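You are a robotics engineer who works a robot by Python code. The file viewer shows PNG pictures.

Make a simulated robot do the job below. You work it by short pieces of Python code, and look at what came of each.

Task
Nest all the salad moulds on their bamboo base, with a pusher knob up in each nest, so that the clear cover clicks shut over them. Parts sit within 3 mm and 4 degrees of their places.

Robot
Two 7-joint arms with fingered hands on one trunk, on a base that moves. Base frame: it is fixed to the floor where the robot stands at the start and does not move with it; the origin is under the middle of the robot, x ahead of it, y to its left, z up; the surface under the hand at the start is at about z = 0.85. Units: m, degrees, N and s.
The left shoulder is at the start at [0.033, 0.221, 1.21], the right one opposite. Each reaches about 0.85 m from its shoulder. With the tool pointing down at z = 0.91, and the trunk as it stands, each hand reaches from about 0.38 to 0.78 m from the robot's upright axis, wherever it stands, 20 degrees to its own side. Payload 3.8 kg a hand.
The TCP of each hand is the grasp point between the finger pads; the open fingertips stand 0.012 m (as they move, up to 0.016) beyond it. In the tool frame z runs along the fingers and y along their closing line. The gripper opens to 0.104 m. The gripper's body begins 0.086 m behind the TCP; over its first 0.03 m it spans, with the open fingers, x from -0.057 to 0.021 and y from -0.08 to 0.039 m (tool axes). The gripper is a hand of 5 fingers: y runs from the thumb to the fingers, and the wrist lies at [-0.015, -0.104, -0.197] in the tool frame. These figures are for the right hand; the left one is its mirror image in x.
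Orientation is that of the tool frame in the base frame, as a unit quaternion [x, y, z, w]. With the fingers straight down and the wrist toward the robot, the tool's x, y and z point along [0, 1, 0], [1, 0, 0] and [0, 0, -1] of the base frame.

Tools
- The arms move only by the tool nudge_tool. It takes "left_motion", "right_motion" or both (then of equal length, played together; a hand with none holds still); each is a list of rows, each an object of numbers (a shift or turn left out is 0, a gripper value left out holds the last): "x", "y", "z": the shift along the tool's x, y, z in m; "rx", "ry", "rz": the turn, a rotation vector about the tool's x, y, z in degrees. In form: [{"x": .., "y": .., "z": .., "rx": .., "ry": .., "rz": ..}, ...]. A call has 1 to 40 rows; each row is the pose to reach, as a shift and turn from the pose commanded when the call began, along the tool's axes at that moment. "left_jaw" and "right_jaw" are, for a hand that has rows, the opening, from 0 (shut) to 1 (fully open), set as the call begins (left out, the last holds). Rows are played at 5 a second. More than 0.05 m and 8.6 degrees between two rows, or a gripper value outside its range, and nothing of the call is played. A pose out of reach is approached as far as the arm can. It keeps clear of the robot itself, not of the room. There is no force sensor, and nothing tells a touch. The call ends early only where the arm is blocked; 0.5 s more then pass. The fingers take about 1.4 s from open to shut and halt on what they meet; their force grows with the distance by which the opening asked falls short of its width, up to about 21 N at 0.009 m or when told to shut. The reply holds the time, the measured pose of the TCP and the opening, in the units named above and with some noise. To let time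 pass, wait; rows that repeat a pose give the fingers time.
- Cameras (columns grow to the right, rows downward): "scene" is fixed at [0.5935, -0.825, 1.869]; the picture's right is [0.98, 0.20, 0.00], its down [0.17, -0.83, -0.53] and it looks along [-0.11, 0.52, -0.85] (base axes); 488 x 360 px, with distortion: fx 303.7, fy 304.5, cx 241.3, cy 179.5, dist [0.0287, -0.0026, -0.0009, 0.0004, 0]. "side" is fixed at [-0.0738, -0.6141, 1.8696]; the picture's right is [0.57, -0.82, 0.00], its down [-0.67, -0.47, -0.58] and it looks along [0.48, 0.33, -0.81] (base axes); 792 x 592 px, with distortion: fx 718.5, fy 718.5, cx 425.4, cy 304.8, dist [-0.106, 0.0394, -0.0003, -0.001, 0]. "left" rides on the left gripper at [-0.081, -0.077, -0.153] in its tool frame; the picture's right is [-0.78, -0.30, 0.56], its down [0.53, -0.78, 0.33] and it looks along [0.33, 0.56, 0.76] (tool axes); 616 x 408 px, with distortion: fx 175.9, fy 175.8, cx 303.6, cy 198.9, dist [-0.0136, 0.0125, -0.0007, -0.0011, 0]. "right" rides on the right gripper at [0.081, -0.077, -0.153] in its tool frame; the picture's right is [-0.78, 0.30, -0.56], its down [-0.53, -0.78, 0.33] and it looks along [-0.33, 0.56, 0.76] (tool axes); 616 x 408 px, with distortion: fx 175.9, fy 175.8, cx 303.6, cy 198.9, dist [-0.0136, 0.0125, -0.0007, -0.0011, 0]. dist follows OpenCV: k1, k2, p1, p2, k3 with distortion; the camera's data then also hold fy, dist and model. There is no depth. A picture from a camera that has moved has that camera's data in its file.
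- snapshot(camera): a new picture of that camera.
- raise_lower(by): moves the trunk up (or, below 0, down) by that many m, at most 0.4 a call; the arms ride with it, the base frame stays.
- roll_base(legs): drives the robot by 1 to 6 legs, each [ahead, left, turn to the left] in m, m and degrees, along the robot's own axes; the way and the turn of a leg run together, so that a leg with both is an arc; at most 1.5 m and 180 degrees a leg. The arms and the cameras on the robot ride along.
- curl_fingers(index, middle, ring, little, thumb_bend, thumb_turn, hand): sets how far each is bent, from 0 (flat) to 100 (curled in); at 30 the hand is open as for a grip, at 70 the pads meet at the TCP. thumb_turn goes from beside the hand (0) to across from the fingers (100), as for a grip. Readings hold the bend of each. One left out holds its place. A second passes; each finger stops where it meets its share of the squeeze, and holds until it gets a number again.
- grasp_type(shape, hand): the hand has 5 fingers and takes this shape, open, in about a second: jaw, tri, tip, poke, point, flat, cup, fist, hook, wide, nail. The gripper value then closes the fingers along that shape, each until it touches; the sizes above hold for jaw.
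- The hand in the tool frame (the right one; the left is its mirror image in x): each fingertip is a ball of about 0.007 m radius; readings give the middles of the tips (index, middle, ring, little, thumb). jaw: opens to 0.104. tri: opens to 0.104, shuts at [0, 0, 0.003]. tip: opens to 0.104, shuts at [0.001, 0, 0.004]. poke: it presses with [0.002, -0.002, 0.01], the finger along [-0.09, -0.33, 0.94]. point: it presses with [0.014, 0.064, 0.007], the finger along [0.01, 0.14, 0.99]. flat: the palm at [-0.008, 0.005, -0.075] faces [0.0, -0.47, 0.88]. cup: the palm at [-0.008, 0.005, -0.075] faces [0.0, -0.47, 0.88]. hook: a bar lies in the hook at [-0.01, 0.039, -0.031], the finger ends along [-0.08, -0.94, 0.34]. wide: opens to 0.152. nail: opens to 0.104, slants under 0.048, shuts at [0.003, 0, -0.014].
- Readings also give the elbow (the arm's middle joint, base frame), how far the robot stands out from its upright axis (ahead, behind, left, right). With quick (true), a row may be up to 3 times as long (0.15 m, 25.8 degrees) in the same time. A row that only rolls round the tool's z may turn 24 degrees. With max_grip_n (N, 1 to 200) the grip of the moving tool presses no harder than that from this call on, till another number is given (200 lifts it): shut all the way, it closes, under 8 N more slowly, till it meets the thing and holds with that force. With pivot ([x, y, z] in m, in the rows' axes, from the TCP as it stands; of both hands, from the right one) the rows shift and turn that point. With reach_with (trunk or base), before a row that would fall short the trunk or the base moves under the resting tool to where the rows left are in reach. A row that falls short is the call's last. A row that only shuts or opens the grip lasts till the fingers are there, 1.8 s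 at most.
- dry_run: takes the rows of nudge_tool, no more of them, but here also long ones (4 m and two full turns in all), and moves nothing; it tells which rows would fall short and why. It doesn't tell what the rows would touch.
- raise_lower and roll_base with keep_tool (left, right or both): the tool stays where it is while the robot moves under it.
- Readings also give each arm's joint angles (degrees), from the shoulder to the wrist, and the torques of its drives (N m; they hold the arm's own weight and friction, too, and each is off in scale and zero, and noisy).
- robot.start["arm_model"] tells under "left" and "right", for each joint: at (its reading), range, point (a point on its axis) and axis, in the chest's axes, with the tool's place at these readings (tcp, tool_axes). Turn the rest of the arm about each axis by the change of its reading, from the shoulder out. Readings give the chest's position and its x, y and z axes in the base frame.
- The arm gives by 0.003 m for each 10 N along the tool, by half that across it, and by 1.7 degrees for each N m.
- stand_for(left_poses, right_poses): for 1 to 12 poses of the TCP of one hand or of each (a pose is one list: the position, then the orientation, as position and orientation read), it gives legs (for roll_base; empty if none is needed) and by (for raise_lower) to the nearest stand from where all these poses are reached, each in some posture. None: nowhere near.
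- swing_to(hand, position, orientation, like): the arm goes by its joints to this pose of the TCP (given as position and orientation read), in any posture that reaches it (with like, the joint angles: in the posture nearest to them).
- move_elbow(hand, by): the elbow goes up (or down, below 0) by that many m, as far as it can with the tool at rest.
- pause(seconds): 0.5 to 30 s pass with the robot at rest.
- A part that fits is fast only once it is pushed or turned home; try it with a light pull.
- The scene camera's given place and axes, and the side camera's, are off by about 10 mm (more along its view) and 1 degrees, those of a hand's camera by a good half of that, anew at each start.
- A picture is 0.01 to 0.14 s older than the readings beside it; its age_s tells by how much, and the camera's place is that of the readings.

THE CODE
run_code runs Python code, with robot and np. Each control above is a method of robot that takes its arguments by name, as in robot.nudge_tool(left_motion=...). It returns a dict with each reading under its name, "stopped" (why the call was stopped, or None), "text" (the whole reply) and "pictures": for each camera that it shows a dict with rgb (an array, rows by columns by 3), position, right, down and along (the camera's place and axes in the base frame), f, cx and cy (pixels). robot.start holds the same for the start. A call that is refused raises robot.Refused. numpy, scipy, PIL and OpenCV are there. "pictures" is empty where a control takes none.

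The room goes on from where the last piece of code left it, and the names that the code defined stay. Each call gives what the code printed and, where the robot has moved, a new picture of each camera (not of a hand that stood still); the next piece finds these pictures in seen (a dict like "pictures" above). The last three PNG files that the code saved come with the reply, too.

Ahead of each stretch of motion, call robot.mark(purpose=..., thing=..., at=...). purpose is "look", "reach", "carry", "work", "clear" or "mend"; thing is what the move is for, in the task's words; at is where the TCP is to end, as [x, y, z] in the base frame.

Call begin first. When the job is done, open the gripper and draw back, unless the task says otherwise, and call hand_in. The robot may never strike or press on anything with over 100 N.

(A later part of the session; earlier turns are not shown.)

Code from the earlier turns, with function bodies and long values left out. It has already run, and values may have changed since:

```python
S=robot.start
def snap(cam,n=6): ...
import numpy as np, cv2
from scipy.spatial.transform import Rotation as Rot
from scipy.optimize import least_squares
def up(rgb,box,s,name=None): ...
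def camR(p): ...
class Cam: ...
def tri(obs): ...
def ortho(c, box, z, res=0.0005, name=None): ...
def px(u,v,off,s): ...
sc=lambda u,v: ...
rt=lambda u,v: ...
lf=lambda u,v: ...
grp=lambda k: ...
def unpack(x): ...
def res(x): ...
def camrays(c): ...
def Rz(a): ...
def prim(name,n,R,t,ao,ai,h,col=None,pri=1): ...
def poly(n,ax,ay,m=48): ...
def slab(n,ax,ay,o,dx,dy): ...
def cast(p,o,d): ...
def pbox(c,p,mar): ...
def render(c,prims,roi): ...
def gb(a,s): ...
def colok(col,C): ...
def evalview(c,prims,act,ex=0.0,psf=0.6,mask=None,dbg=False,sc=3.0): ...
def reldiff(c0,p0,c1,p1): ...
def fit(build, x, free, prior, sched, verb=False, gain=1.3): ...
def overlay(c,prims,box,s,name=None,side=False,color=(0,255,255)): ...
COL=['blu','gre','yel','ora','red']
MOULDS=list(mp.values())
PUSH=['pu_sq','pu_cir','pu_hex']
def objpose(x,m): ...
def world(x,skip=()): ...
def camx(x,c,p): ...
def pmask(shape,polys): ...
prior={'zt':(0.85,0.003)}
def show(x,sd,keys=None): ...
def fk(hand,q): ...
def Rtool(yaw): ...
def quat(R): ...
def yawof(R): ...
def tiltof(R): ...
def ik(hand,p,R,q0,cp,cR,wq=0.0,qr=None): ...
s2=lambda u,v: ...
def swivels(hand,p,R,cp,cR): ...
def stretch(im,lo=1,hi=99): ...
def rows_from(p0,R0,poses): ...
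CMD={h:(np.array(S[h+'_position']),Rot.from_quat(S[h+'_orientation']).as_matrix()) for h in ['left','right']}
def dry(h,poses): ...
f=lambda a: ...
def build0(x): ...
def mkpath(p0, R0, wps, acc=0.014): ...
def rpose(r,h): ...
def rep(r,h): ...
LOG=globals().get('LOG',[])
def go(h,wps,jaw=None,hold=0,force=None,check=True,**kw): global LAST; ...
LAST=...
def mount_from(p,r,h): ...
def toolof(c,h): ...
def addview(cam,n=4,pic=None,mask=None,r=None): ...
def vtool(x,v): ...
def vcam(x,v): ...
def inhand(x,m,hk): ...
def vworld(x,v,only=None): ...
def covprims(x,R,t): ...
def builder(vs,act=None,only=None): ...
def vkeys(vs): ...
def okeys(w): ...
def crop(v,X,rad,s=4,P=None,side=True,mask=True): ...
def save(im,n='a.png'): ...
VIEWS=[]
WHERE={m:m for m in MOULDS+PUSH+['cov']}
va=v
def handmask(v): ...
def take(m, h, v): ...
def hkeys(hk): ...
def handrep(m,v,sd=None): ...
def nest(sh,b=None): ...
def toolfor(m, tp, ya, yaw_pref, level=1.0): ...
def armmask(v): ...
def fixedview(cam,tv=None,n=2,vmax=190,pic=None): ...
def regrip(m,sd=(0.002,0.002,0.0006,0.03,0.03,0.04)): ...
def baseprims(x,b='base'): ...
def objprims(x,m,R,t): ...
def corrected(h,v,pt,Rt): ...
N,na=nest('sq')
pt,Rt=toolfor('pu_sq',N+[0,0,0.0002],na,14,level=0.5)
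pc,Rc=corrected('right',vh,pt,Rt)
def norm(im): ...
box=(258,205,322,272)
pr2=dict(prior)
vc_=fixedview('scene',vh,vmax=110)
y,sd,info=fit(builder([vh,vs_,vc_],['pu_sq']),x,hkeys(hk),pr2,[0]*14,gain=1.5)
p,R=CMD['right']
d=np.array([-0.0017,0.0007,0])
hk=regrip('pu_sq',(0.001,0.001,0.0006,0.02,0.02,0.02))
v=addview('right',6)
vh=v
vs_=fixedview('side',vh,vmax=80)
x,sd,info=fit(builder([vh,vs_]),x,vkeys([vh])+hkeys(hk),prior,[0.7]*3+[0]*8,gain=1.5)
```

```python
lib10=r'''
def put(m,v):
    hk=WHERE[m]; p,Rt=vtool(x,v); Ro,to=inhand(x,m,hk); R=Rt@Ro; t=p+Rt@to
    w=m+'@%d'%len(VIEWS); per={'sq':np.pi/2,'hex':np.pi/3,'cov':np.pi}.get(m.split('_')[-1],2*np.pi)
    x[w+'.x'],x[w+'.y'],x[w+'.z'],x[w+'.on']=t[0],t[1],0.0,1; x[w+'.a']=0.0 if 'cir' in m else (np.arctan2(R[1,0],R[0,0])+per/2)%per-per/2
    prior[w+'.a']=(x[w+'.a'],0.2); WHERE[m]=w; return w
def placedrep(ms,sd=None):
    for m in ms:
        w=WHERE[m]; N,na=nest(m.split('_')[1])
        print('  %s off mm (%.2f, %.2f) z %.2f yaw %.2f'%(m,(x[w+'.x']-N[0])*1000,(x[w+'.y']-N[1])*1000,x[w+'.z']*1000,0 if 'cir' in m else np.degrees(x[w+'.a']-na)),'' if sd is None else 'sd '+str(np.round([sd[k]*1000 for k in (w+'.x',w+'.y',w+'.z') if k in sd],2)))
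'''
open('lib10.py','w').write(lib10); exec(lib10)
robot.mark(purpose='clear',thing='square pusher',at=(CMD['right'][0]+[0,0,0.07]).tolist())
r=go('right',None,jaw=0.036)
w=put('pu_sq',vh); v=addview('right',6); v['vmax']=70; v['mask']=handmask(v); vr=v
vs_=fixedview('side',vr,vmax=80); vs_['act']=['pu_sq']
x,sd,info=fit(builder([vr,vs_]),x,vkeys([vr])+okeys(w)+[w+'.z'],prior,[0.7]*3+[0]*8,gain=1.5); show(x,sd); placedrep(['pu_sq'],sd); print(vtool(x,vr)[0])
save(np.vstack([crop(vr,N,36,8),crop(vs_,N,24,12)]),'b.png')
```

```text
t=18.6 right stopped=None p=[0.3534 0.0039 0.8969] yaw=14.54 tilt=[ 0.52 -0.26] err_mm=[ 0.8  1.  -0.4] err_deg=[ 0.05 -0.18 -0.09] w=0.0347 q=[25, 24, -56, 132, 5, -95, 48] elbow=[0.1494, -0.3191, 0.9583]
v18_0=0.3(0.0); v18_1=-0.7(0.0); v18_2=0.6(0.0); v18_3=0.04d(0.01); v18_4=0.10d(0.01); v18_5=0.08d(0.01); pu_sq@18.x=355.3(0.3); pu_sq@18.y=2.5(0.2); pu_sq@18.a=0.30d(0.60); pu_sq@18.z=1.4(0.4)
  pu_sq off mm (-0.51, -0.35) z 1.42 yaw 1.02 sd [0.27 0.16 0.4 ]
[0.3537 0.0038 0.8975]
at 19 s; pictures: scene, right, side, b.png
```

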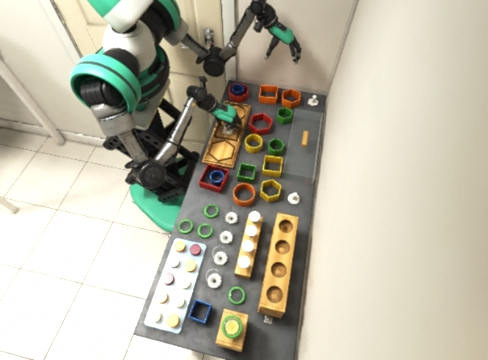

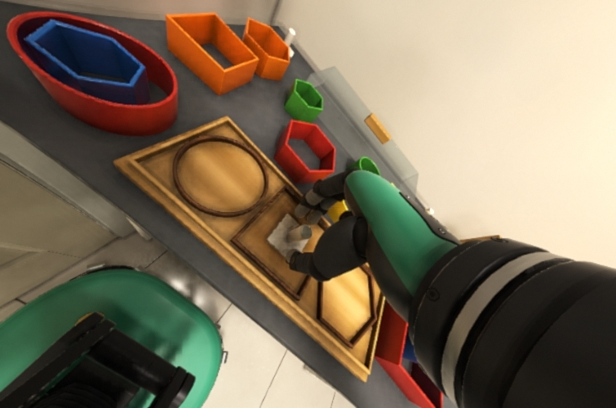

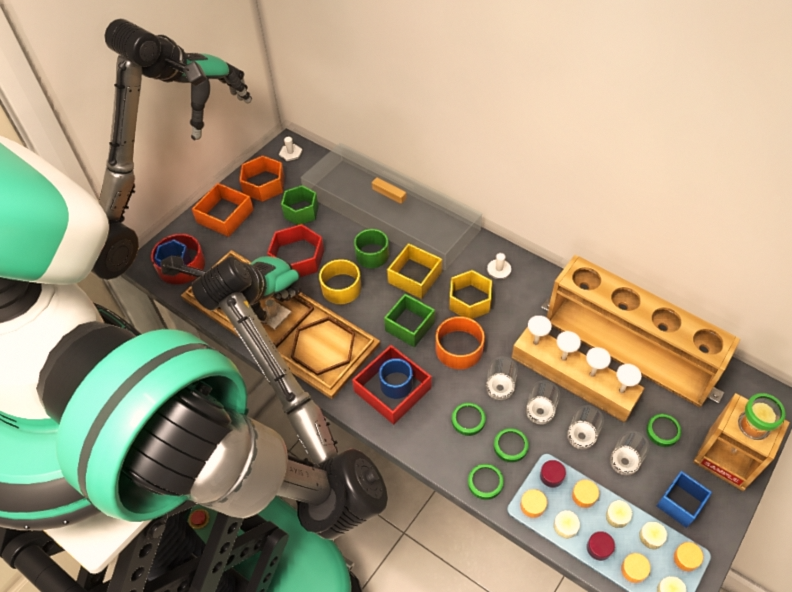

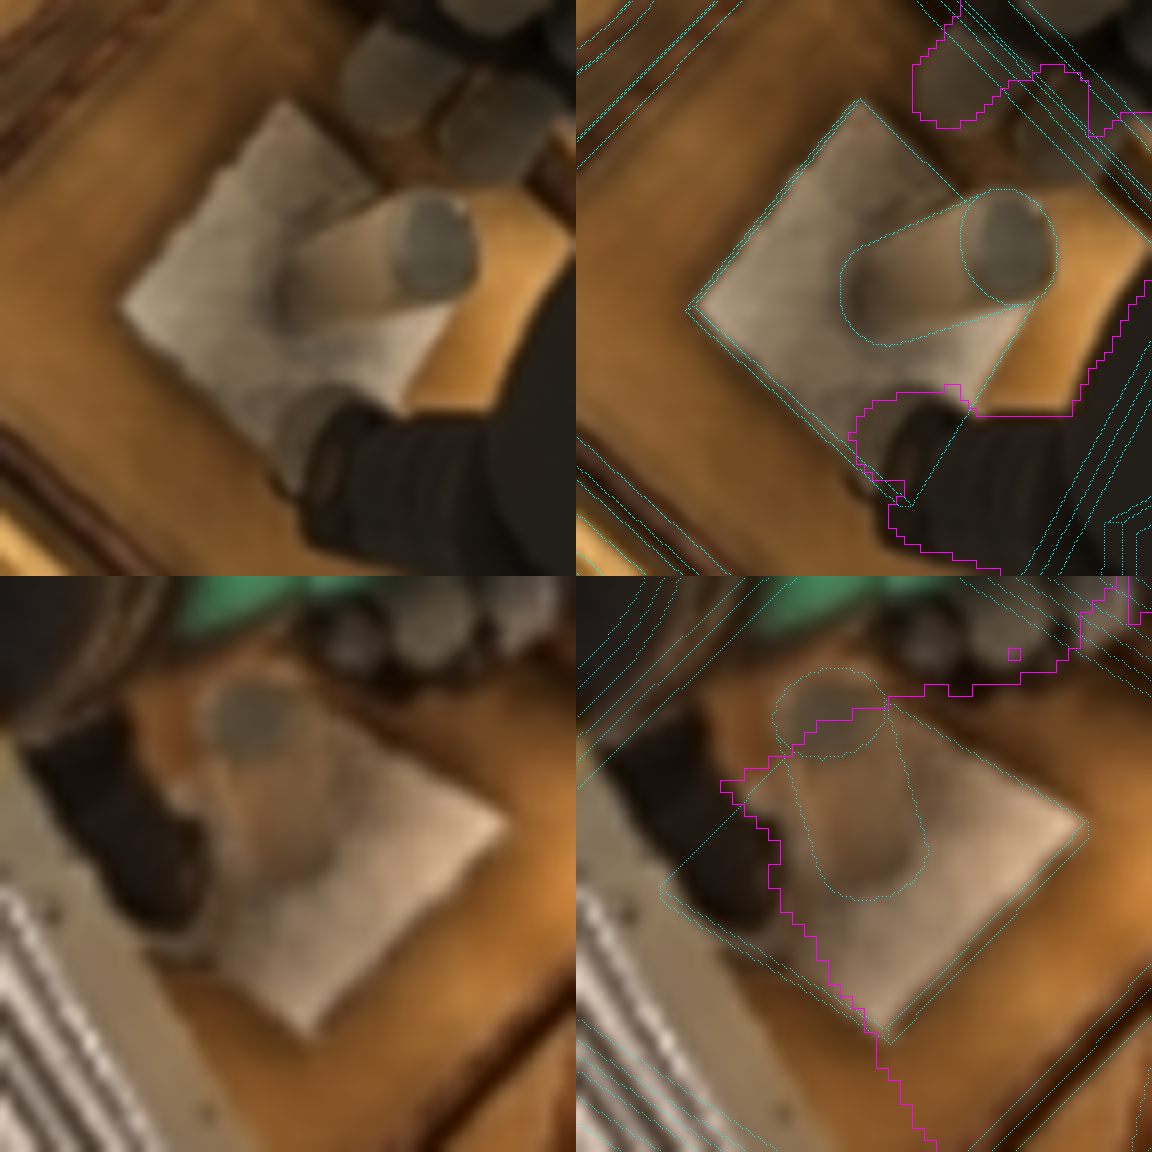

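```python
def gpose(m,yaw=None,depth=0.011):
    R,t=objpose(x,WHERE[m]); yw=np.degrees(x[WHERE[m]+'.a']) if yaw is None else yaw
    return np.array([t[0],t[1],t[2]+(x['kh'] if m.startswith('pu') else x['h'])-depth+0.0035]),Rtool(yw)
pg,Rg=gpose('blu_sq'); print(pg)
robot.mark(purpose='reach',thing='blue square mould',at=pg.tolist())
p,R=CMD['right']
r=go('right',[(p+[0,0,0.06],R,0.025,0.025),(np.array([0.41,-0.40,0.975]),Rtool(0),0.047,0.1),(pg+[-0.012,0.01,0.09],Rg,0.047,0.035),(pg+[-0.003,0,0.045],Rg,0.02,0)],jaw=0.066)
print(r['right_fingertips'])
v=addview('right',5); vs_=fixedview('side'); vc_=fixedview('scene')
save(crop(v,pg,100,4))
```

```text
[ 0.4419 -0.7085  0.8824]
t=20.3 right stopped=None p=[ 0.3685 -0.1164  0.963 ] yaw=10.39 tilt=[0.54 0.29] err_mm=[-70.4 592.1  35.6] err_deg=[ 0.58  0.21 16.99] w=0.0658 q=[21, 39, -30, 144, 25, -98, 42] elbow=[0.1228, -0.3907, 0.9898]
[[0.0089, 0.0399, 0.0037], [-0.0082, 0.0396, 0.0042], [-0.0253, -0.0077, -0.0557], [-0.036, -0.0081, -0.0608], [-0.0011, -0.0418, 0.0028]]
at 20 s; pictures: scene, right, side, a.png
```

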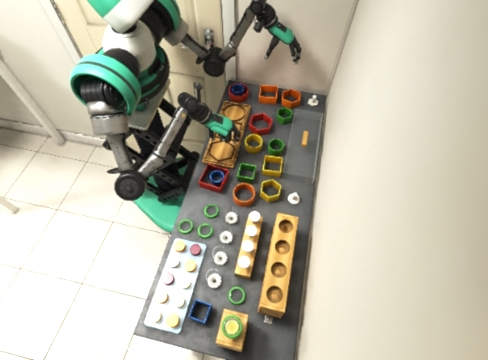

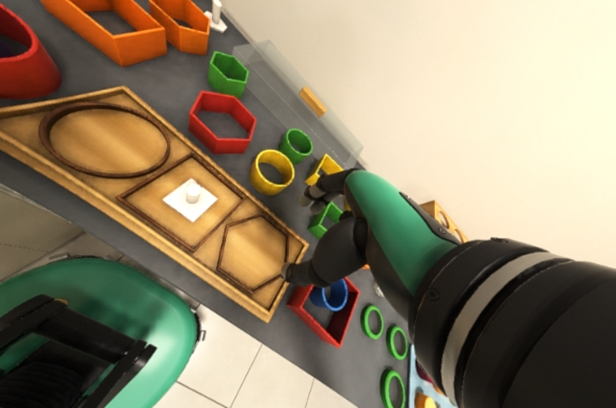

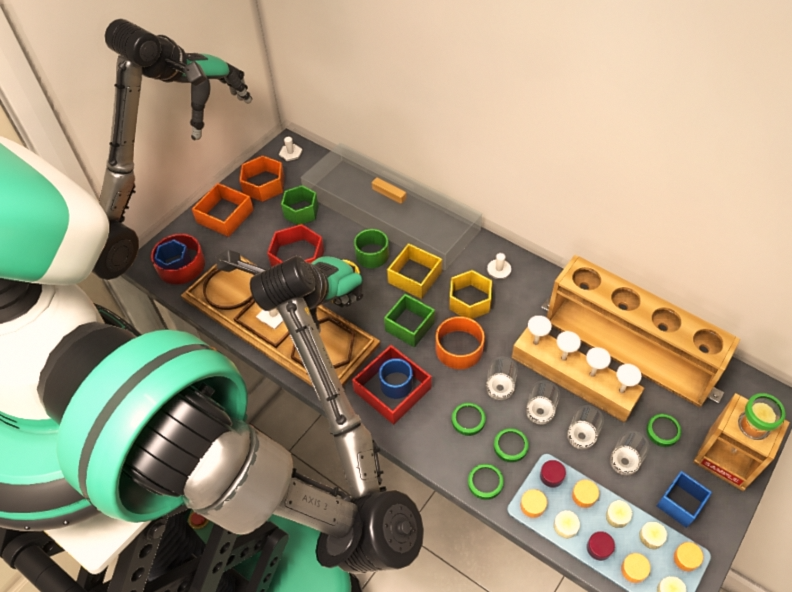

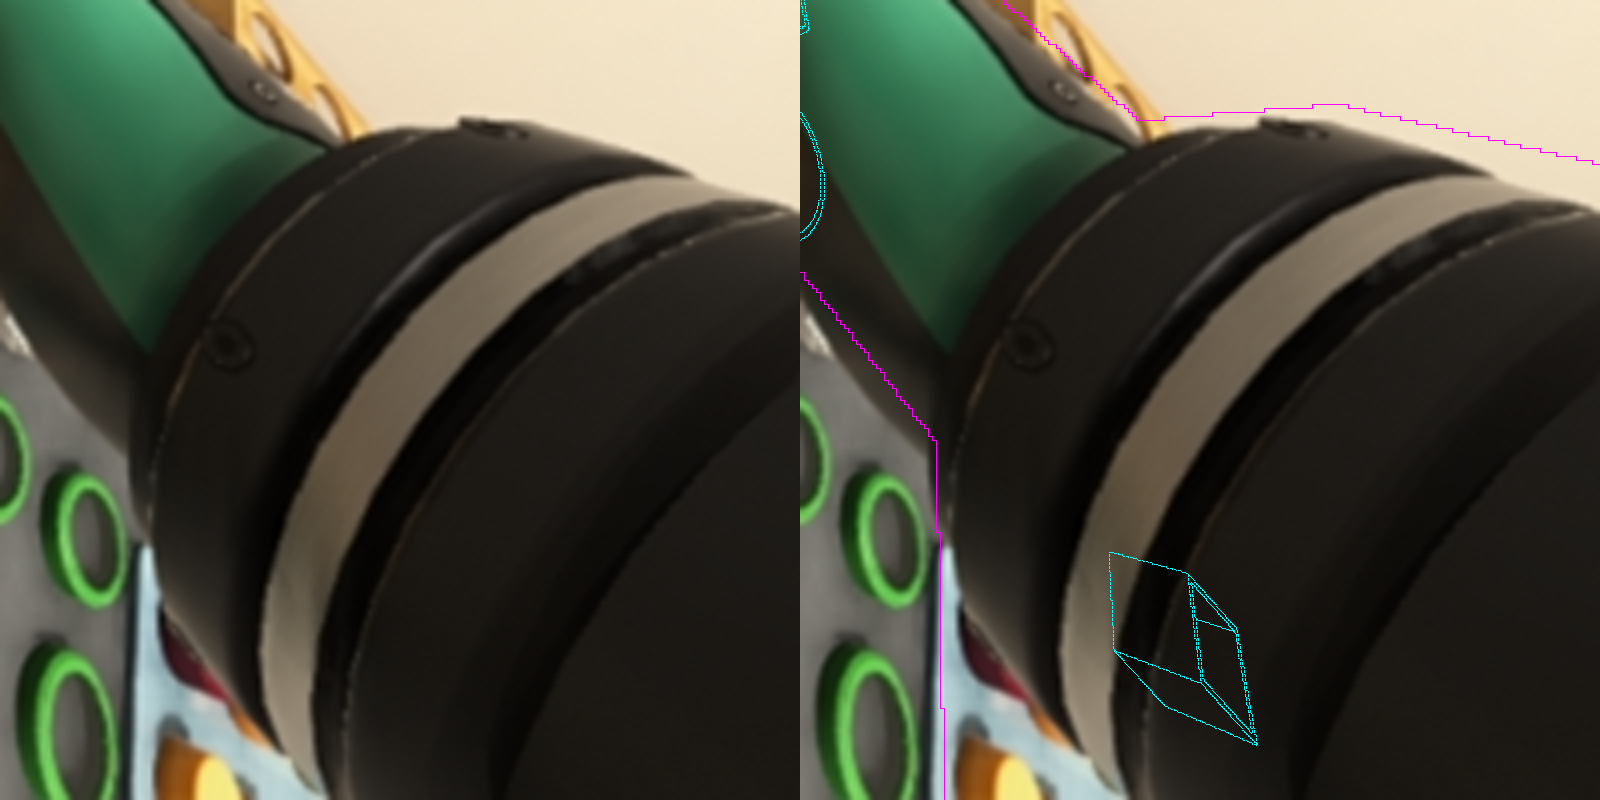

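```python
print(LAST['text'])
ps=mkpath(p,R,[(p+[0,0,0.06],R,0.025,0.025),(np.array([0.41,-0.40,0.975]),Rtool(0),0.047,0.1),(pg+[-0.012,0.01,0.09],Rg,0.047,0.035),(pg+[-0.003,0,0.045],Rg,0.02,0)])
for i,(a,b) in enumerate(ps[:10]): print(i+1,a,round(yawof(b),2),tiltof(b))
print(robot.dry_run(right_motion=[dict(x=0,y=0.02,z=0)])['text'])
w=WHERE['pu_sq']; vs_['act']=vc_['act']=['pu_sq']
x,sd,info=fit(builder([v,vs_,vc_]),x,vkeys([v])+okeys(w)+[w+'.z'],prior,[0.7]*3+[0]*8,gain=1.5); show(x,sd); placedrep(['pu_sq'],sd); print(vtool(x,v)[0],yawof(vtool(x,v)[1]),tiltof(vtool(x,v)[1]))
save(crop(v,N,80,5))
```

```text
time: 20.3
left_position: [0.5233, 0.2283, 1.082]
left_orientation: [0.707, 0.707, -0.001, 0.0]
left_width: 0.1034
left_shape: jaw
left_bend: [30.0, 30.0, 30.0, 30.0, 30.0, 97.0]
left_fingertips: [[-0.0058, 0.0582, 0.0033], [0.0103, 0.0589, 0.004], [0.0277, 0.0601, 0.0002], [0.043, 0.057, -0.0187], [0.0003, -0.0591, 0.002]]
left_joint angles: [43.6, 6.1, 0.3, 113.1, 6.8, -115.1, 2.4]
left_joint torques: [13.3, 2.41, 0.5, 4.76, -0.12, 0.4, 0.04]
left_elbow: [0.2372, 0.2512, 1.0052]
right_position: [0.3685, -0.1164, 0.963]
right_orientation: [0.64, 0.768, 0.002, -0.005]
right_width: 0.0658
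right_shape: tri
right_bend: [45.0, 45.0, 95.0, 96.0, 45.0, 100.0]
right_fingertips: [[0.0089, 0.0399, 0.0037], [-0.0082, 0.0396, 0.0042], [-0.0253, -0.0077, -0.0557], [-0.036, -0.0081, -0.0608], [-0.0011, -0.0418, 0.0028]]
right_joint angles: [20.7, 39.0, -30.3, 143.8, 24.6, -98.5, 42.4]
right_joint torques: [7.33, 2.06, 3.3, 4.22, -0.53, 0.46, 0.09]
right_elbow: [0.1228, -0.3907, 0.9898]
right hand out of reach, approached as far as the arm can: row 6 (row 6: joint 4 at its end (1 is at the shoulder); short by 0.023 m and 1.0 degrees)
right joints allow a turn about the tool's z of: [20.0, -240.0]
trunk travel left (down, up): [-0.284, 0.172]
robot x, y, heading: [-0.0025, 0.0006, 0.1]
stands out: [0.599, 0.316, 0.306, 0.46]
chest position: [-0.0071, -0.0001, 1.2136]
chest axes: [[0.9969, 0.0001, -0.0793], [-0.0001, 1.0, -0.0004], [0.0793, 0.0004, 0.9969]]
1 [0.3526 0.0029 0.9059] 14.63 [ 0.4739 -0.0742]
2 [0.3526 0.0029 0.9272] 14.63 [ 0.4739 -0.0742]
3 [ 0.3542 -0.0085  0.951 ] 14.22 [ 0.4602 -0.0738]
4 [ 0.3598 -0.0475  0.9595] 12.8 [ 0.4137 -0.0716]
5 [ 0.3663 -0.0929  0.9615] 11.15 [ 0.3597 -0.0676]
6 [ 0.3727 -0.1383  0.9635] 9.51 [ 0.3058 -0.062 ]
7 [ 0.3792 -0.1836  0.9655] 7.86 [ 0.2521 -0.0549]
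8 [ 0.3856 -0.229   0.9675] 6.21 [ 0.1987 -0.0463]
9 [ 0.3921 -0.2744  0.9695] 4.56 [ 0.1455 -0.0361]
10 [ 0.3985 -0.3198  0.9714] 2.93 [ 0.0941 -0.0248]
every row is in reach
right fingertips at the last pose, as now bent (base frame): [[0.428, -0.096, 0.959], [0.431, -0.114, 0.959], [0.388, -0.138, 1.019], [0.389, -0.149, 1.024], [0.35, -0.12, 0.96]]
v20_0=0.0(0.0); v20_1=0.2(0.1); v20_2=0.9(0.1); v20_3=0.14d(0.02); v20_4=0.06d(0.02); v20_5=0.02d(0.01); pu_sq@18.x=355.9(0.2); pu_sq@18.y=3.0(0.2); pu_sq@18.a=0.45d(0.25); pu_sq@18.z=-0.4(0.6)
  pu_sq off mm (0.04, 0.14) z -0.36 yaw 1.16 sd [0.17 0.16 0.6 ]
[ 0.3695 -0.1162  0.963 ] 10.371061624517091 [0.5907 0.327 ]
at 20 s; pictures: scene, side, a.png
```

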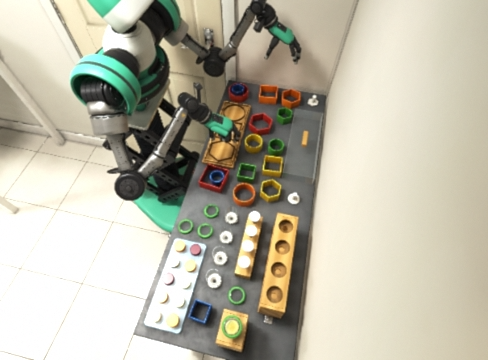

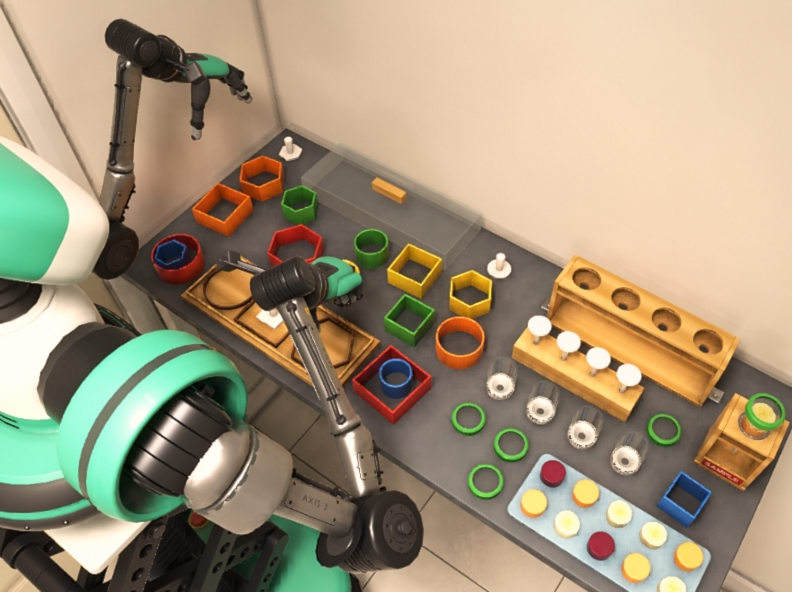

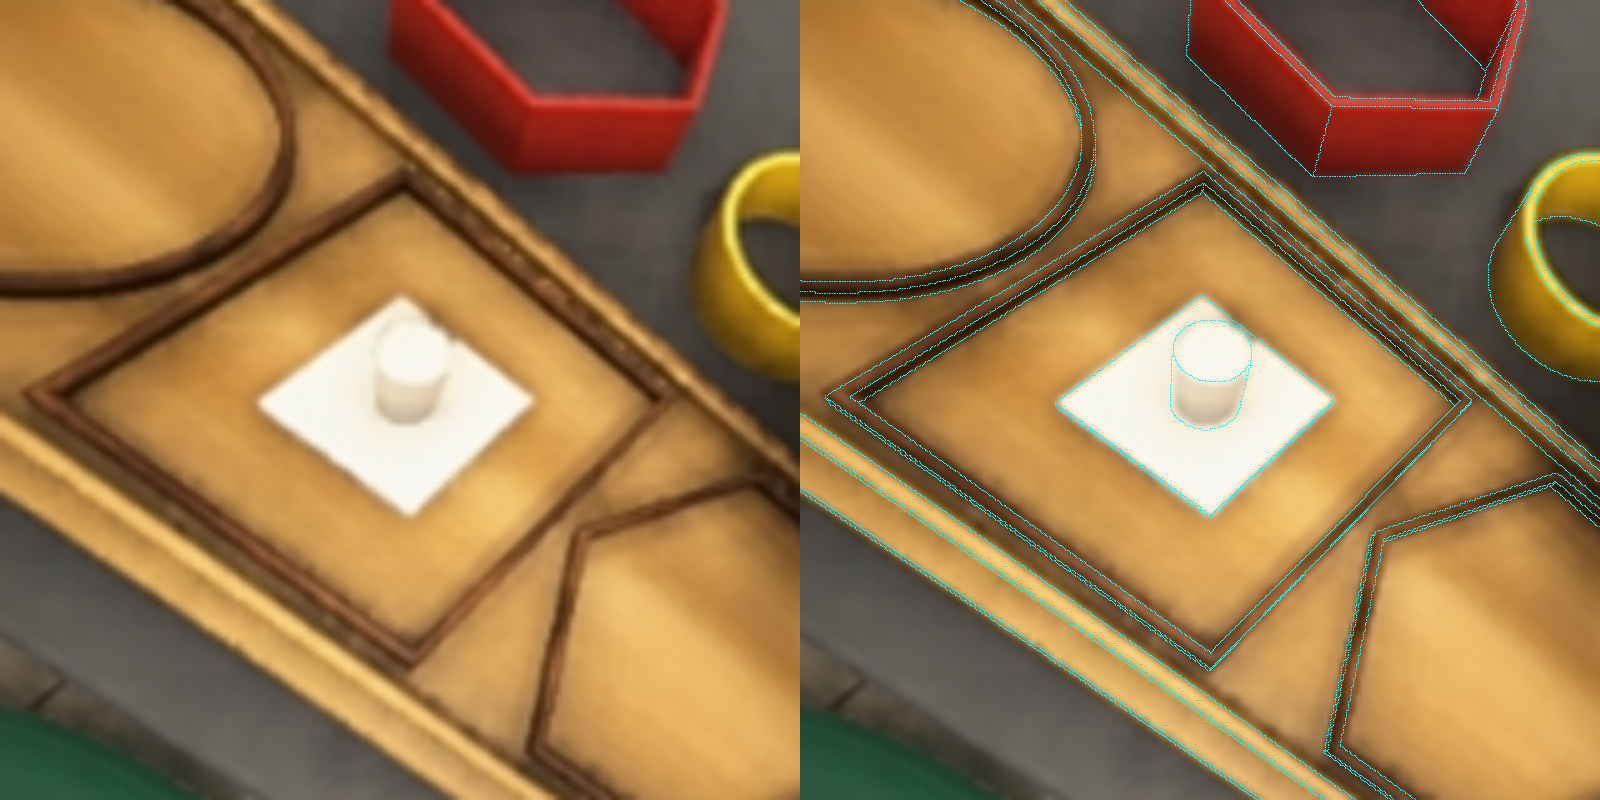

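```python
lib11=r'''
def pathq(h,poses,r=None):
    r=r or LAST; cp=np.array(r['chest position']); cR=np.array(r['chest axes']).T; q=np.array(r[h+'_joint angles'],float); Q=[]
    for p,R in poses:
        q,n,pj=ik(h,p,R,q,cp,cR); Q.append(np.r_[q,n*1000,pj[3]])
    return np.array(Q)
def go(h,wps,jaw=None,hold=0,force=None,check=True,tail=0,**kw):
    global LAST
    poses=mkpath(*CMD[h],wps) if wps else [CMD[h]]
    poses=[CMD[h]]*hold+poses+[poses[-1]]*tail; rows=rows_from(*CMD[h],poses); assert len(rows)<=40,len(rows)
    if check and wps and 'reach_with' not in kw:
        t=robot.dry_run(**{h+'_motion':rows})['text']
        if not t.startswith('every row'): raise RuntimeError(t)
        Q=pathq(h,poses)
        if Q[:,3].max()>max(142.0,LAST[h+'_joint angles'][3]+0.01) or Q[1:,7].max(initial=0)>1.5: print(np.round(Q,1)); raise RuntimeError('near a joint limit')
    a={h+'_motion':rows}; a.update(kw)
    if jaw is not None: a[h+'_jaw']=float(np.clip(jaw/0.104,0,1))
    if force is not None: a['max_grip_n']=force
    r=robot.nudge_tool(**a); CMD[h]=poses[-1]; LAST=r; LOG.append({k:v for k,v in r.items() if k!='pictures'}); rep(r,h)
    odd=[k for k in r if k not in S and k!='pictures' and 'allow a turn' not in k]
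    if odd: print({k:r[k] for k in odd})
    if r['stopped'] or 'out of reach' in r['text']:
        CMD[h]=rpose(r,h); print(r['text']); raise RuntimeError('ended early: '+str(r['stopped']))
    return r
'''
open('lib11.py','w').write(lib11); exec(lib11)
CMD['right']=vtool(x,v); vclear=[v,vs_,vc_]
r=go('right',[(np.array([0.425,-0.20,0.97]),Rtool(5),0.04,0.05),(np.array([0.425,-0.45,0.975]),Rtool(-2),0.047,0.1),(pg+[-0.012,0.01,0.088],Rg,0.047,0.035),(pg+[-0.003,0,0.045],Rg,0.02,0)])
v=addview('right',5); vs_=fixedview('side'); vc_=fixedview('scene')
save(crop(v,pg,100,4))
```

```text
t=24.2 right stopped=None p=[ 0.4396 -0.707   0.931 ] yaw=-6.65 tilt=[-0.27 -0.39] err_mm=[0.7 1.5 3.6] err_deg=[-0.27 -0.39 -0.04] w=0.0658 q=[20, 64, 15, 54, 71, -66, -35] elbow=[0.0929, -0.4865, 1.0991]
at 24 s; pictures: scene, right, side, a.png
```

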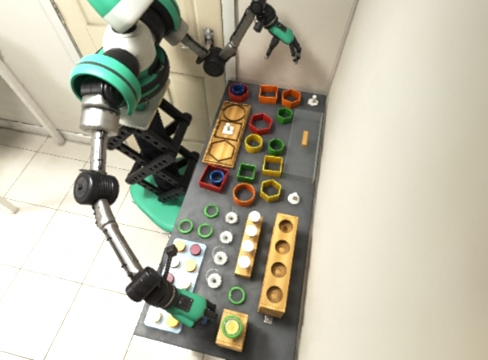

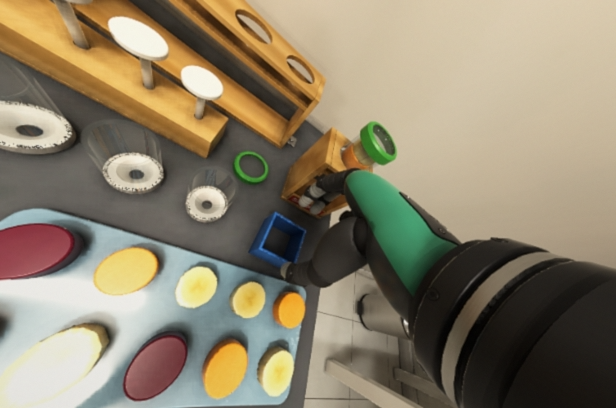

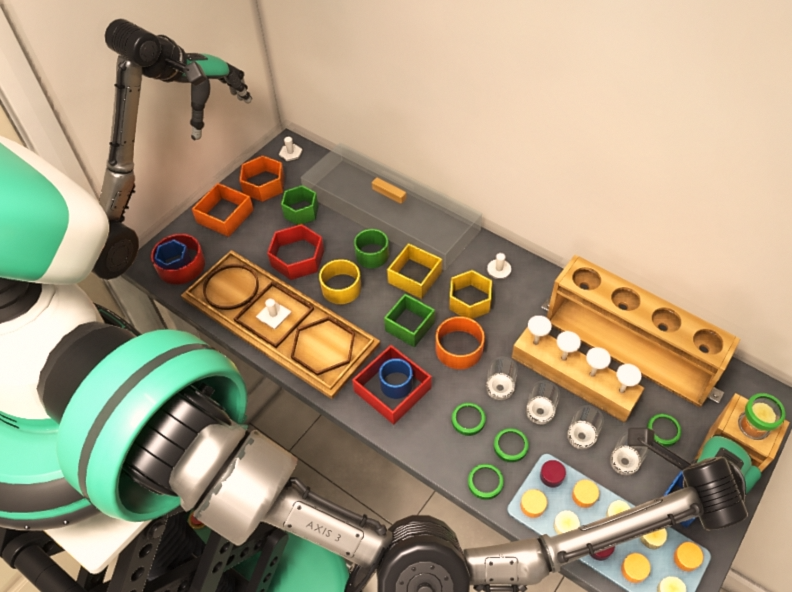

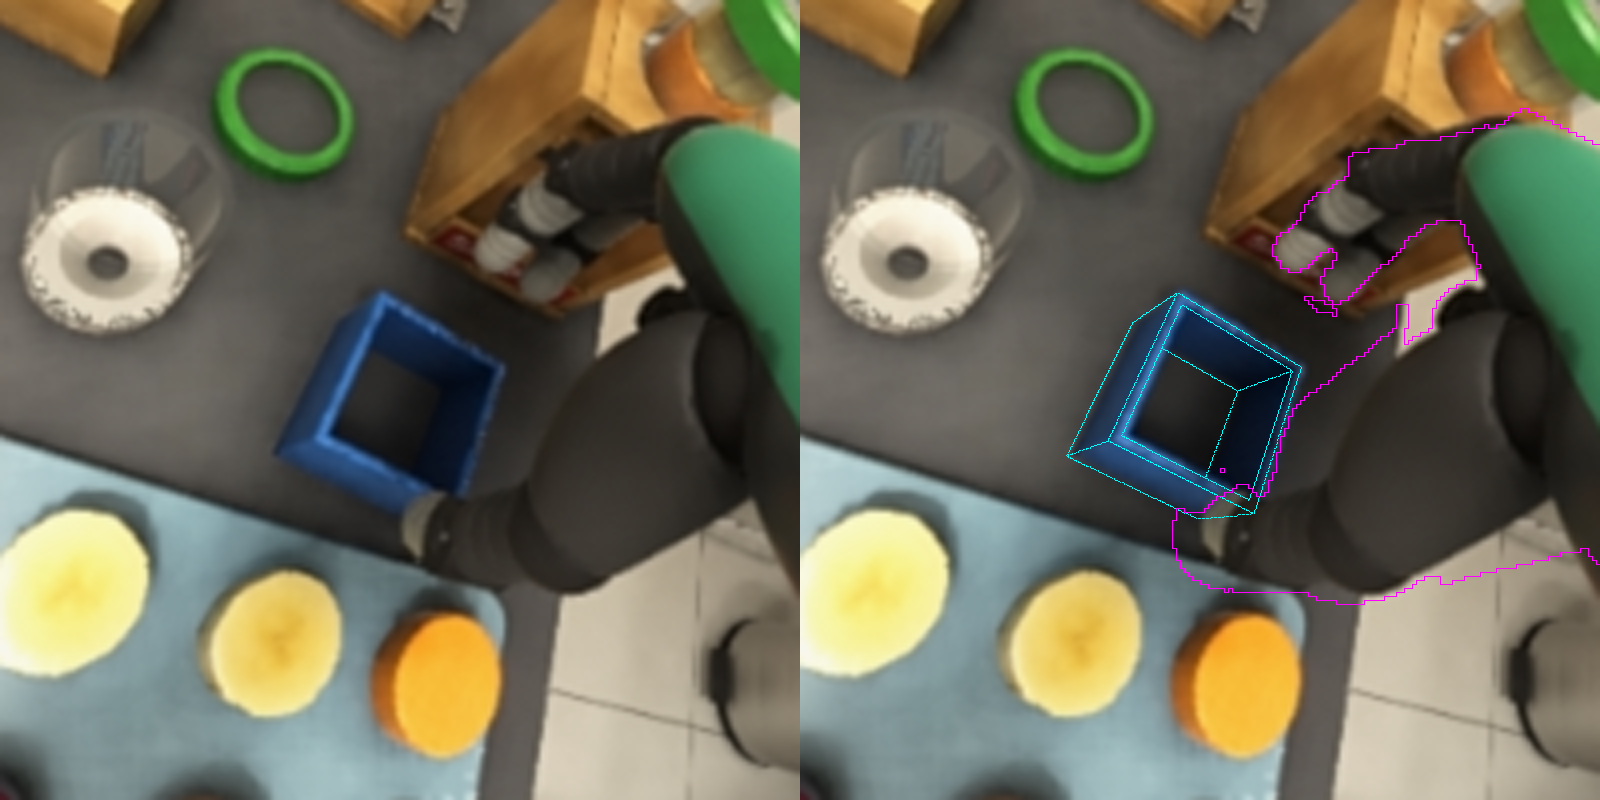

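```python
lib12=r'''
PAIRS=globals().get('PAIRS',{'left':[],'right':[]})
def sync(h,v=None,r=None):
    obs=vtool(x,v) if v is not None else rpose(r or LAST,h)
    PAIRS[h].append([CMD[h],obs]); PP=PAIRS[h][-14:]; c0=CMD[h][0]
    def res(g):
        G=Rot.from_rotvec(g[3:]).as_matrix()
        return np.concatenate([np.r_[(G@(e[0]-c0)+c0+g[:3]-o[0])/0.0007,Rot.from_matrix(G@e[1]@o[1].T).as_rotvec()/0.003] for e,o in PP])
    g=least_squares(res,np.zeros(6),x_scale=0.001).x; G=Rot.from_rotvec(g[3:]).as_matrix()
    for q in PAIRS[h]: q[0]=(G@(q[0][0]-c0)+c0+g[:3],G@q[0][1])
    CMD[h]=PAIRS[h][-1][0]
    print('  sync: actual-cmd mm',np.round((obs[0]-CMD[h][0])*1000,1),'deg',np.round(np.degrees(Rot.from_matrix(obs[1]@CMD[h][1].T).as_rotvec()),2))
def visible_near(v,X,rad=0.22,excl=()):
    out=[]
    for m in MOULDS+PUSH:
        w=v['where'][m]
        if w and '#' not in w and m not in excl and np.hypot(x[w+'.x']-X[0],x[w+'.y']-X[1])<rad: out.append(m)
    return out
def loose(keys,pos=0.0015,rot=0.002): return {k:(0,pos if k[-1] in '012' else rot) for k in keys}
'''
open('lib12.py','w').write(lib12); exec(lib12)
PAIRS['right']=[[vtool(x,vclear[0]),vtool(x,vclear[0])]]
w='blu_sq'; v['act']=[w]; old=np.array([x[k] for k in okeys(w)])
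x,sd,info=fit(builder([v]),x,okeys(w)+[w+'.z'],{**prior,w+'.z':(0,0.002)},[1.0]*3+[0]*7,gain=1.5); show(x,sd); print(old,info)
sync('right',v)
w=WHERE['pu_sq']; vs_['act']=vc_['act']=['pu_sq']
x,sd,info=fit(builder(vclear+[vs_,vc_],['pu_sq']),x,okeys(w)+[w+'.z'],prior,[0]*6,gain=1.5); placedrep(['pu_sq'],sd)
save(crop(v,pg,60,5))
```

```text
blu_sq.x=442.7(0.3); blu_sq.y=-709.9(0.3); blu_sq.a=-6.43d(0.38); blu_sq.z=0.5(0.8)
[ 0.4419 -0.7085 -0.1153] [{'blu_sq': (1457, 3.4)}]
  sync: actual-cmd mm [0.5 0.3 0.4] deg [-0.01 -0.16 -0.3 ]
  pu_sq off mm (-0.39, -0.16) z 1.17 yaw 1.01 sd [0.1  0.11 0.31]
at 24 s; pictures: a.png
```

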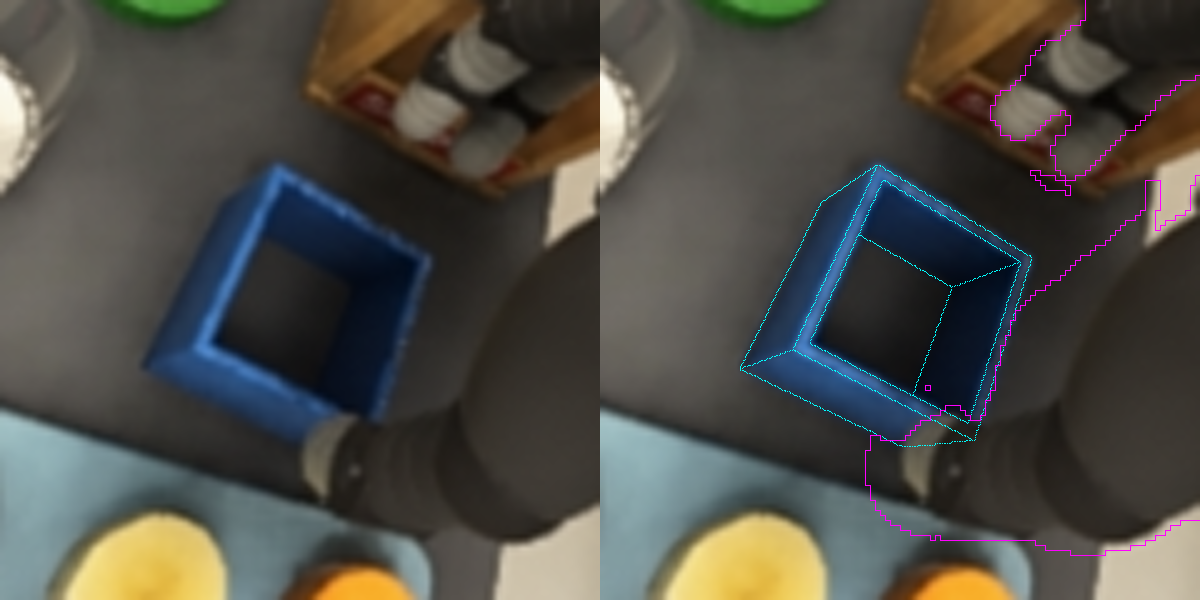

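```python
lib13=r'''
def descend_grip(h,m,v,yaw=None,depth=0.011,force=6,off=(0,0.0005,0)):
    global va,vg
    pg,Rg=gpose(m,yaw,depth); pg=pg+Rg@np.array(off)
    go(h,[(pg+[0,0,0.022],Rg,0.018,0.006),(pg,Rg,0.014,0)])
    va=addview(h,3); va['vmax']=90 if m.startswith('pu') else 190; va['mask']=handmask(va)
    act=[m]+visible_near(va,pg); va['act']=act
    x.update(fit(builder([va]),x,vkeys([va]),{**prior,**loose(vkeys([va]),0.0008,0.0015)},[0.8]*3+[0]*6,gain=1.5)[0]); sync(h,va)
    hk=take(m,h,va); print('  before grip, in tool mm',np.round([x[hk+str(j)]*1000 for j in range(3)],1))
    if abs(x[hk+'0'])>0.004 or abs(x[hk+'1'])>0.004: raise RuntimeError('off centre')
    r=go(h,None,jaw=0,force=force); print('  ',r[h+'_fingertips'])
    vg=addview(h,4); vg['vmax']=va['vmax']; vg['mask']=handmask(vg); vg['act']=act
    for j in range(6): x[vg['id']+str(j)]=x[va['id']+str(j)]
    y,sd,info=fit(builder([vg]),x,vkeys([vg])+hkeys(hk),{**prior,**{k:(x[k],0.0005 if k[-1] in '012' else 0.001) for k in vkeys([vg])}},[1.0]*4+[0]*8,gain=1.5); x.update(y); handrep(m,vg,sd); print('  ',info[0].get(m))
    save(np.vstack([crop(va,pg,60,5),crop(vg,pg,60,5)]))
'''
open('lib13.py','w').write(lib13); exec(lib13)
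descend_grip('right','blu_sq',v)
```

```text
t=25.5 right stopped=None p=[ 0.4435 -0.7102  0.882 ] yaw=-6.65 tilt=[ 0.23 -0.26] err_mm=[ 0.3 -0.3 -0.9] err_deg=[ 0.23 -0.26 -0.21] w=0.0658 q=[25, 60, 11, 46, 70, -62, -41] elbow=[0.1083, -0.4742, 1.0868]
  sync: actual-cmd mm [ 0.7 -0.1  0.1] deg [ 0.14 -0.08 -0.36]
  before grip, in tool mm [-0.1 -1.6 30.8]
t=27.0 right stopped=None p=[ 0.4438 -0.7104  0.8817] yaw=-6.65 tilt=[ 0.23 -0.26] err_mm=[ 0.3 -0.4 -1.2] err_deg=[ 0.2  -0.19 -0.19] w=0.047 q=[25, 60, 11, 46, 70, -62, -41] elbow=[0.1101, -0.4777, 1.0901]
   [[0.0092, 0.0297, 0.0049], [-0.0084, 0.0294, 0.0037], [-0.0246, -0.0076, -0.059], [-0.035, -0.008, -0.0648], [0.0007, -0.033, 0.0033]]
blu_sq in hand mm [-0.14 -0.53 30.85] rot [ 0.32 -0.15  0.35] | world [ 0.4439 -0.7102  0.8517] yaw -6.80 lean(x,y) [0.33 0.13] sd [0.44 0.62 0.67 0.58 0.53 0.39]
   (1121, 2.9)
at 27 s; pictures: scene, right, side, a.png
```

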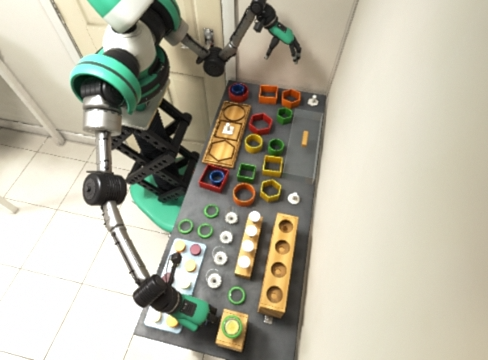

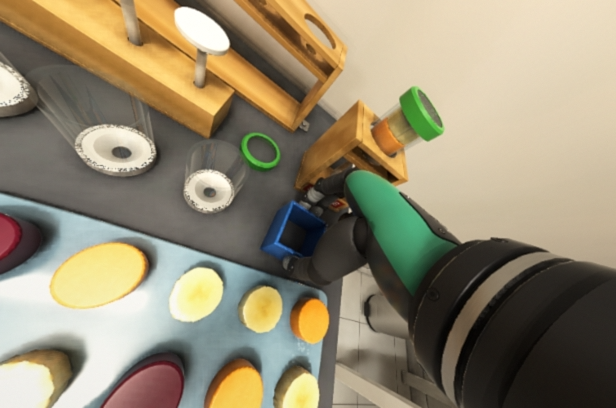

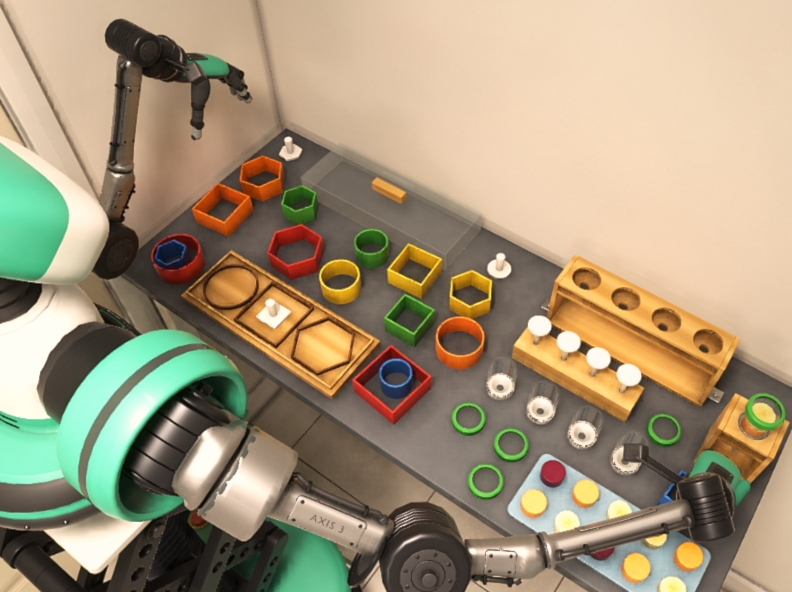

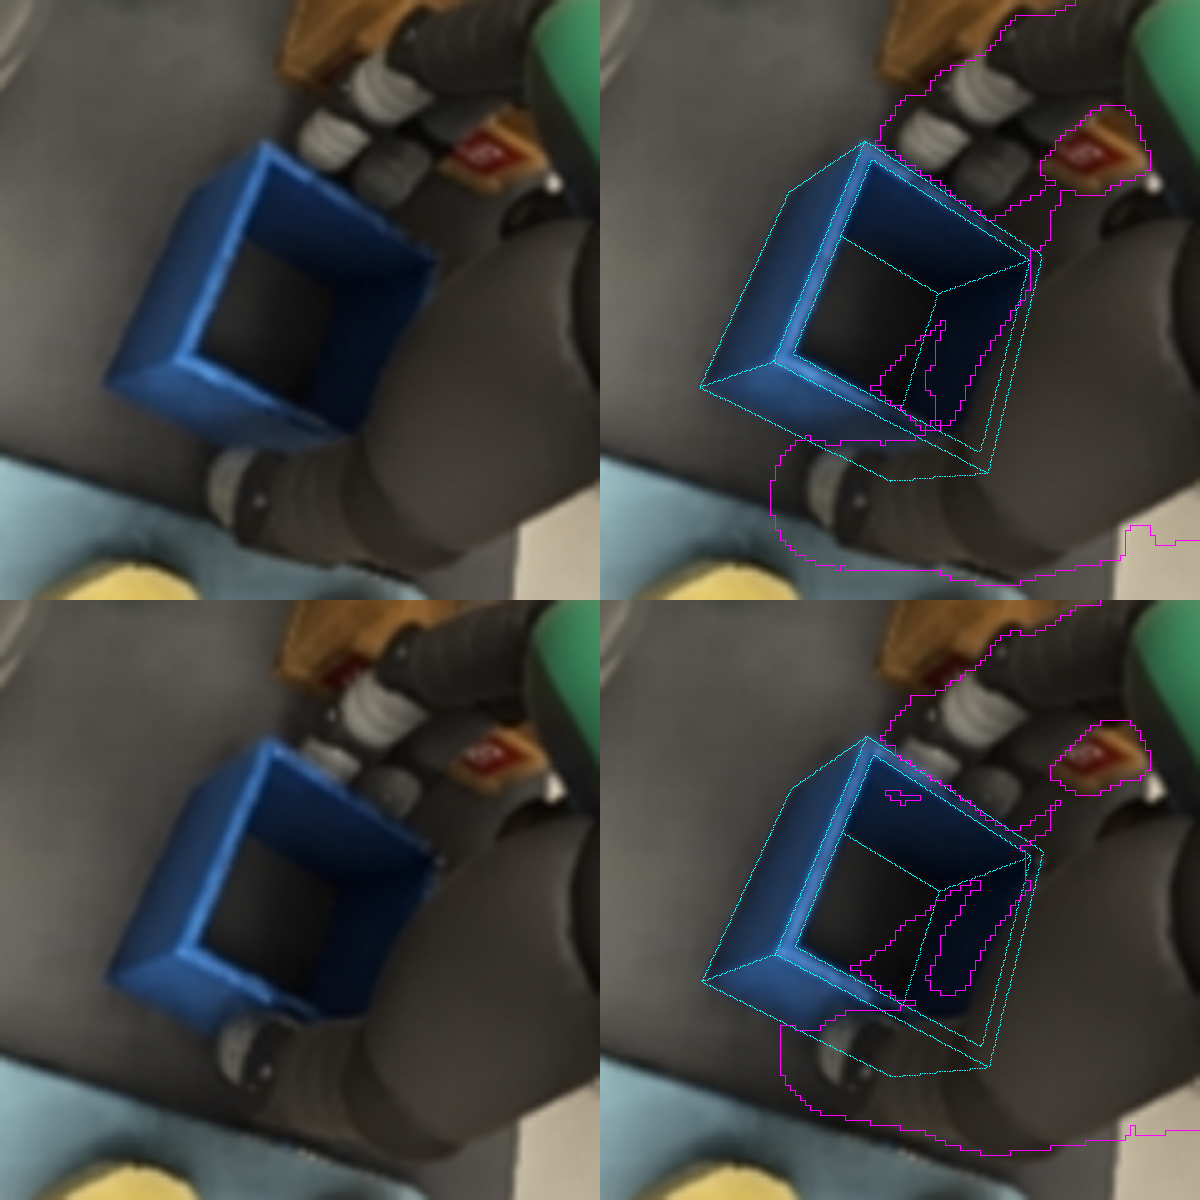

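```python
FZ=0.001
N,na=nest('sq'); pt,Rt=toolfor('blu_sq',N+[-0.0002,0,FZ+0.011],na+np.radians(0.4),0,level=0); print(pt,yawof(Rt))
robot.mark(purpose='carry',thing='blue square mould',at=(pt-[0,0,0.011]).tolist())
p,R=CMD['right']
r=go('right',[(p+[-0.004,0,0.09],R,0.025,0.03),(np.array([0.425,-0.45,0.977]),Rtool(-4),0.047,0.1),(np.array([0.425,-0.16,0.972]),Rtool(-2),0.047,0.08),(pt+[0,0,0.055],Rt,0.04,0.02),(pt,Rt,0.016,0)])
print(r['right_fingertips'])
lib14=r'''
def innerof(m): 
    cn,sh=m.split('_'); L=['pu']+COL; return [c+'_'+sh for c in L[:L.index(cn)]]
def measure_held(h,m,n=5,sdp=(0.002,0.002,0.0005,0.015,0.015,0.03),fixed=('side','scene'),pre=True):
    global vh,vfs
    hk=regrip(m,sdp); vh=addview(h,n); vm=80 if m.startswith('pu') else 190; vh['vmax']=vm; vh['mask']=handmask(vh)
    N,na=nest(m.split('_')[1]); vh['act']=[m,'base','lip','rib_sq','rib_cir','rib_hex']+visible_near(vh,N,0.26)
    pr={**prior,**loose(vkeys([vh]))}
    x.update(fit(builder([vh]),x,vkeys([vh])+hkeys(hk),pr,[1.2]*3+[0.6]*2+[0]*4,gain=1.5)[0])
    vfs=[]
    for c in fixed:
        w=fixedview(c,vh,vmax=vm); w['act']=[m]; vfs.append(w)
    y,sd,info=fit(builder([vh]),x,vkeys([vh])+hkeys(hk),pr,[0]*6,gain=1.5); x.update(y); print('hand only:'); offrep(m,vh)
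    y,sd,info=fit(builder([vh]+vfs),x,vkeys([vh])+hkeys(hk),pr,[0]*6,gain=1.5); x.update(y); handrep(m,vh,sd); offrep(m,vh)
    print('  view shift',np.round([x[k]*(1000 if k[-1] in '012' else 57.3) for k in vkeys([vh])],2),[i.get(m) for i in info]); sync(h,vh)
    p,Rt=vtool(x,vh); X=p+Rt@[0,0,0.015]
    save(np.vstack([crop(vh,X,70,5),crop(vfs[0],X,50,7)]))
def heldpose(m,v):
    p,Rt=vtool(x,v); Ro,to=inhand(x,m,v['where'][m]); return Rt@Ro,p+Rt@to
def offrep(m,v):
    R,t=heldpose(m,v); N,na=nest(m.split('_')[1]); per={'sq':90,'hex':60}.get(m.split('_')[1],360)
    print('  bottom off nest mm',np.round((t-N-[0,0,FZ])*1000,2),'yaw %.2f'%((np.degrees(np.arctan2(R[1,0],R[0,0])-na)+per/2)%per-per/2),'lean',np.round(np.degrees(R[:2,2]),2))
'''
open('lib14.py','w').write(lib14); exec(lib14)
measure_held('right','blu_sq')
```

```text
[0.3562 0.003  0.9097] -0.3448292234571166
t=32.3 right stopped=None p=[0.356  0.0023 0.908 ] yaw=-0.41 tilt=[-0.16  0.16] err_mm=[-0.2 -0.7 -1.7] err_deg=[-0.16  0.16 -0.06] w=0.0462 q=[32, 20, -61, 129, 1, -107, 63] elbow=[0.1742, -0.2992, 0.968]
[[0.0088, 0.0298, 0.0039], [-0.0084, 0.0294, 0.0037], [-0.025, -0.005, -0.0647], [-0.0369, -0.0051, -0.0697], [0.0007, -0.033, 0.0033]]
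hand only:
  bottom off nest mm [1.22 0.61 9.85] yaw 0.31 lean [0.6  0.46]
blu_sq in hand mm [-0.08 -0.59 30.92] rot [ 0.23 -0.02  0.38] | world [0.3571 0.0035 0.8776] yaw -0.49 lean(x,y) [0.55 0.29] sd [0.55 0.75 0.34 0.74 0.66 0.86]
  bottom off nest mm [1.24 0.65 9.77] yaw 0.23 lean [0.55 0.29]
  view shift [ 0.13  0.34  0.6   0.02  0.07 -0.03] [(366, 3.2), (339, 4.8), (86, 9.7)]
  sync: actual-cmd mm [ 0.8  0.4 -0.6] deg [-0.05  0.16 -0.08]
at 32 s; pictures: scene, right, side, a.png
```

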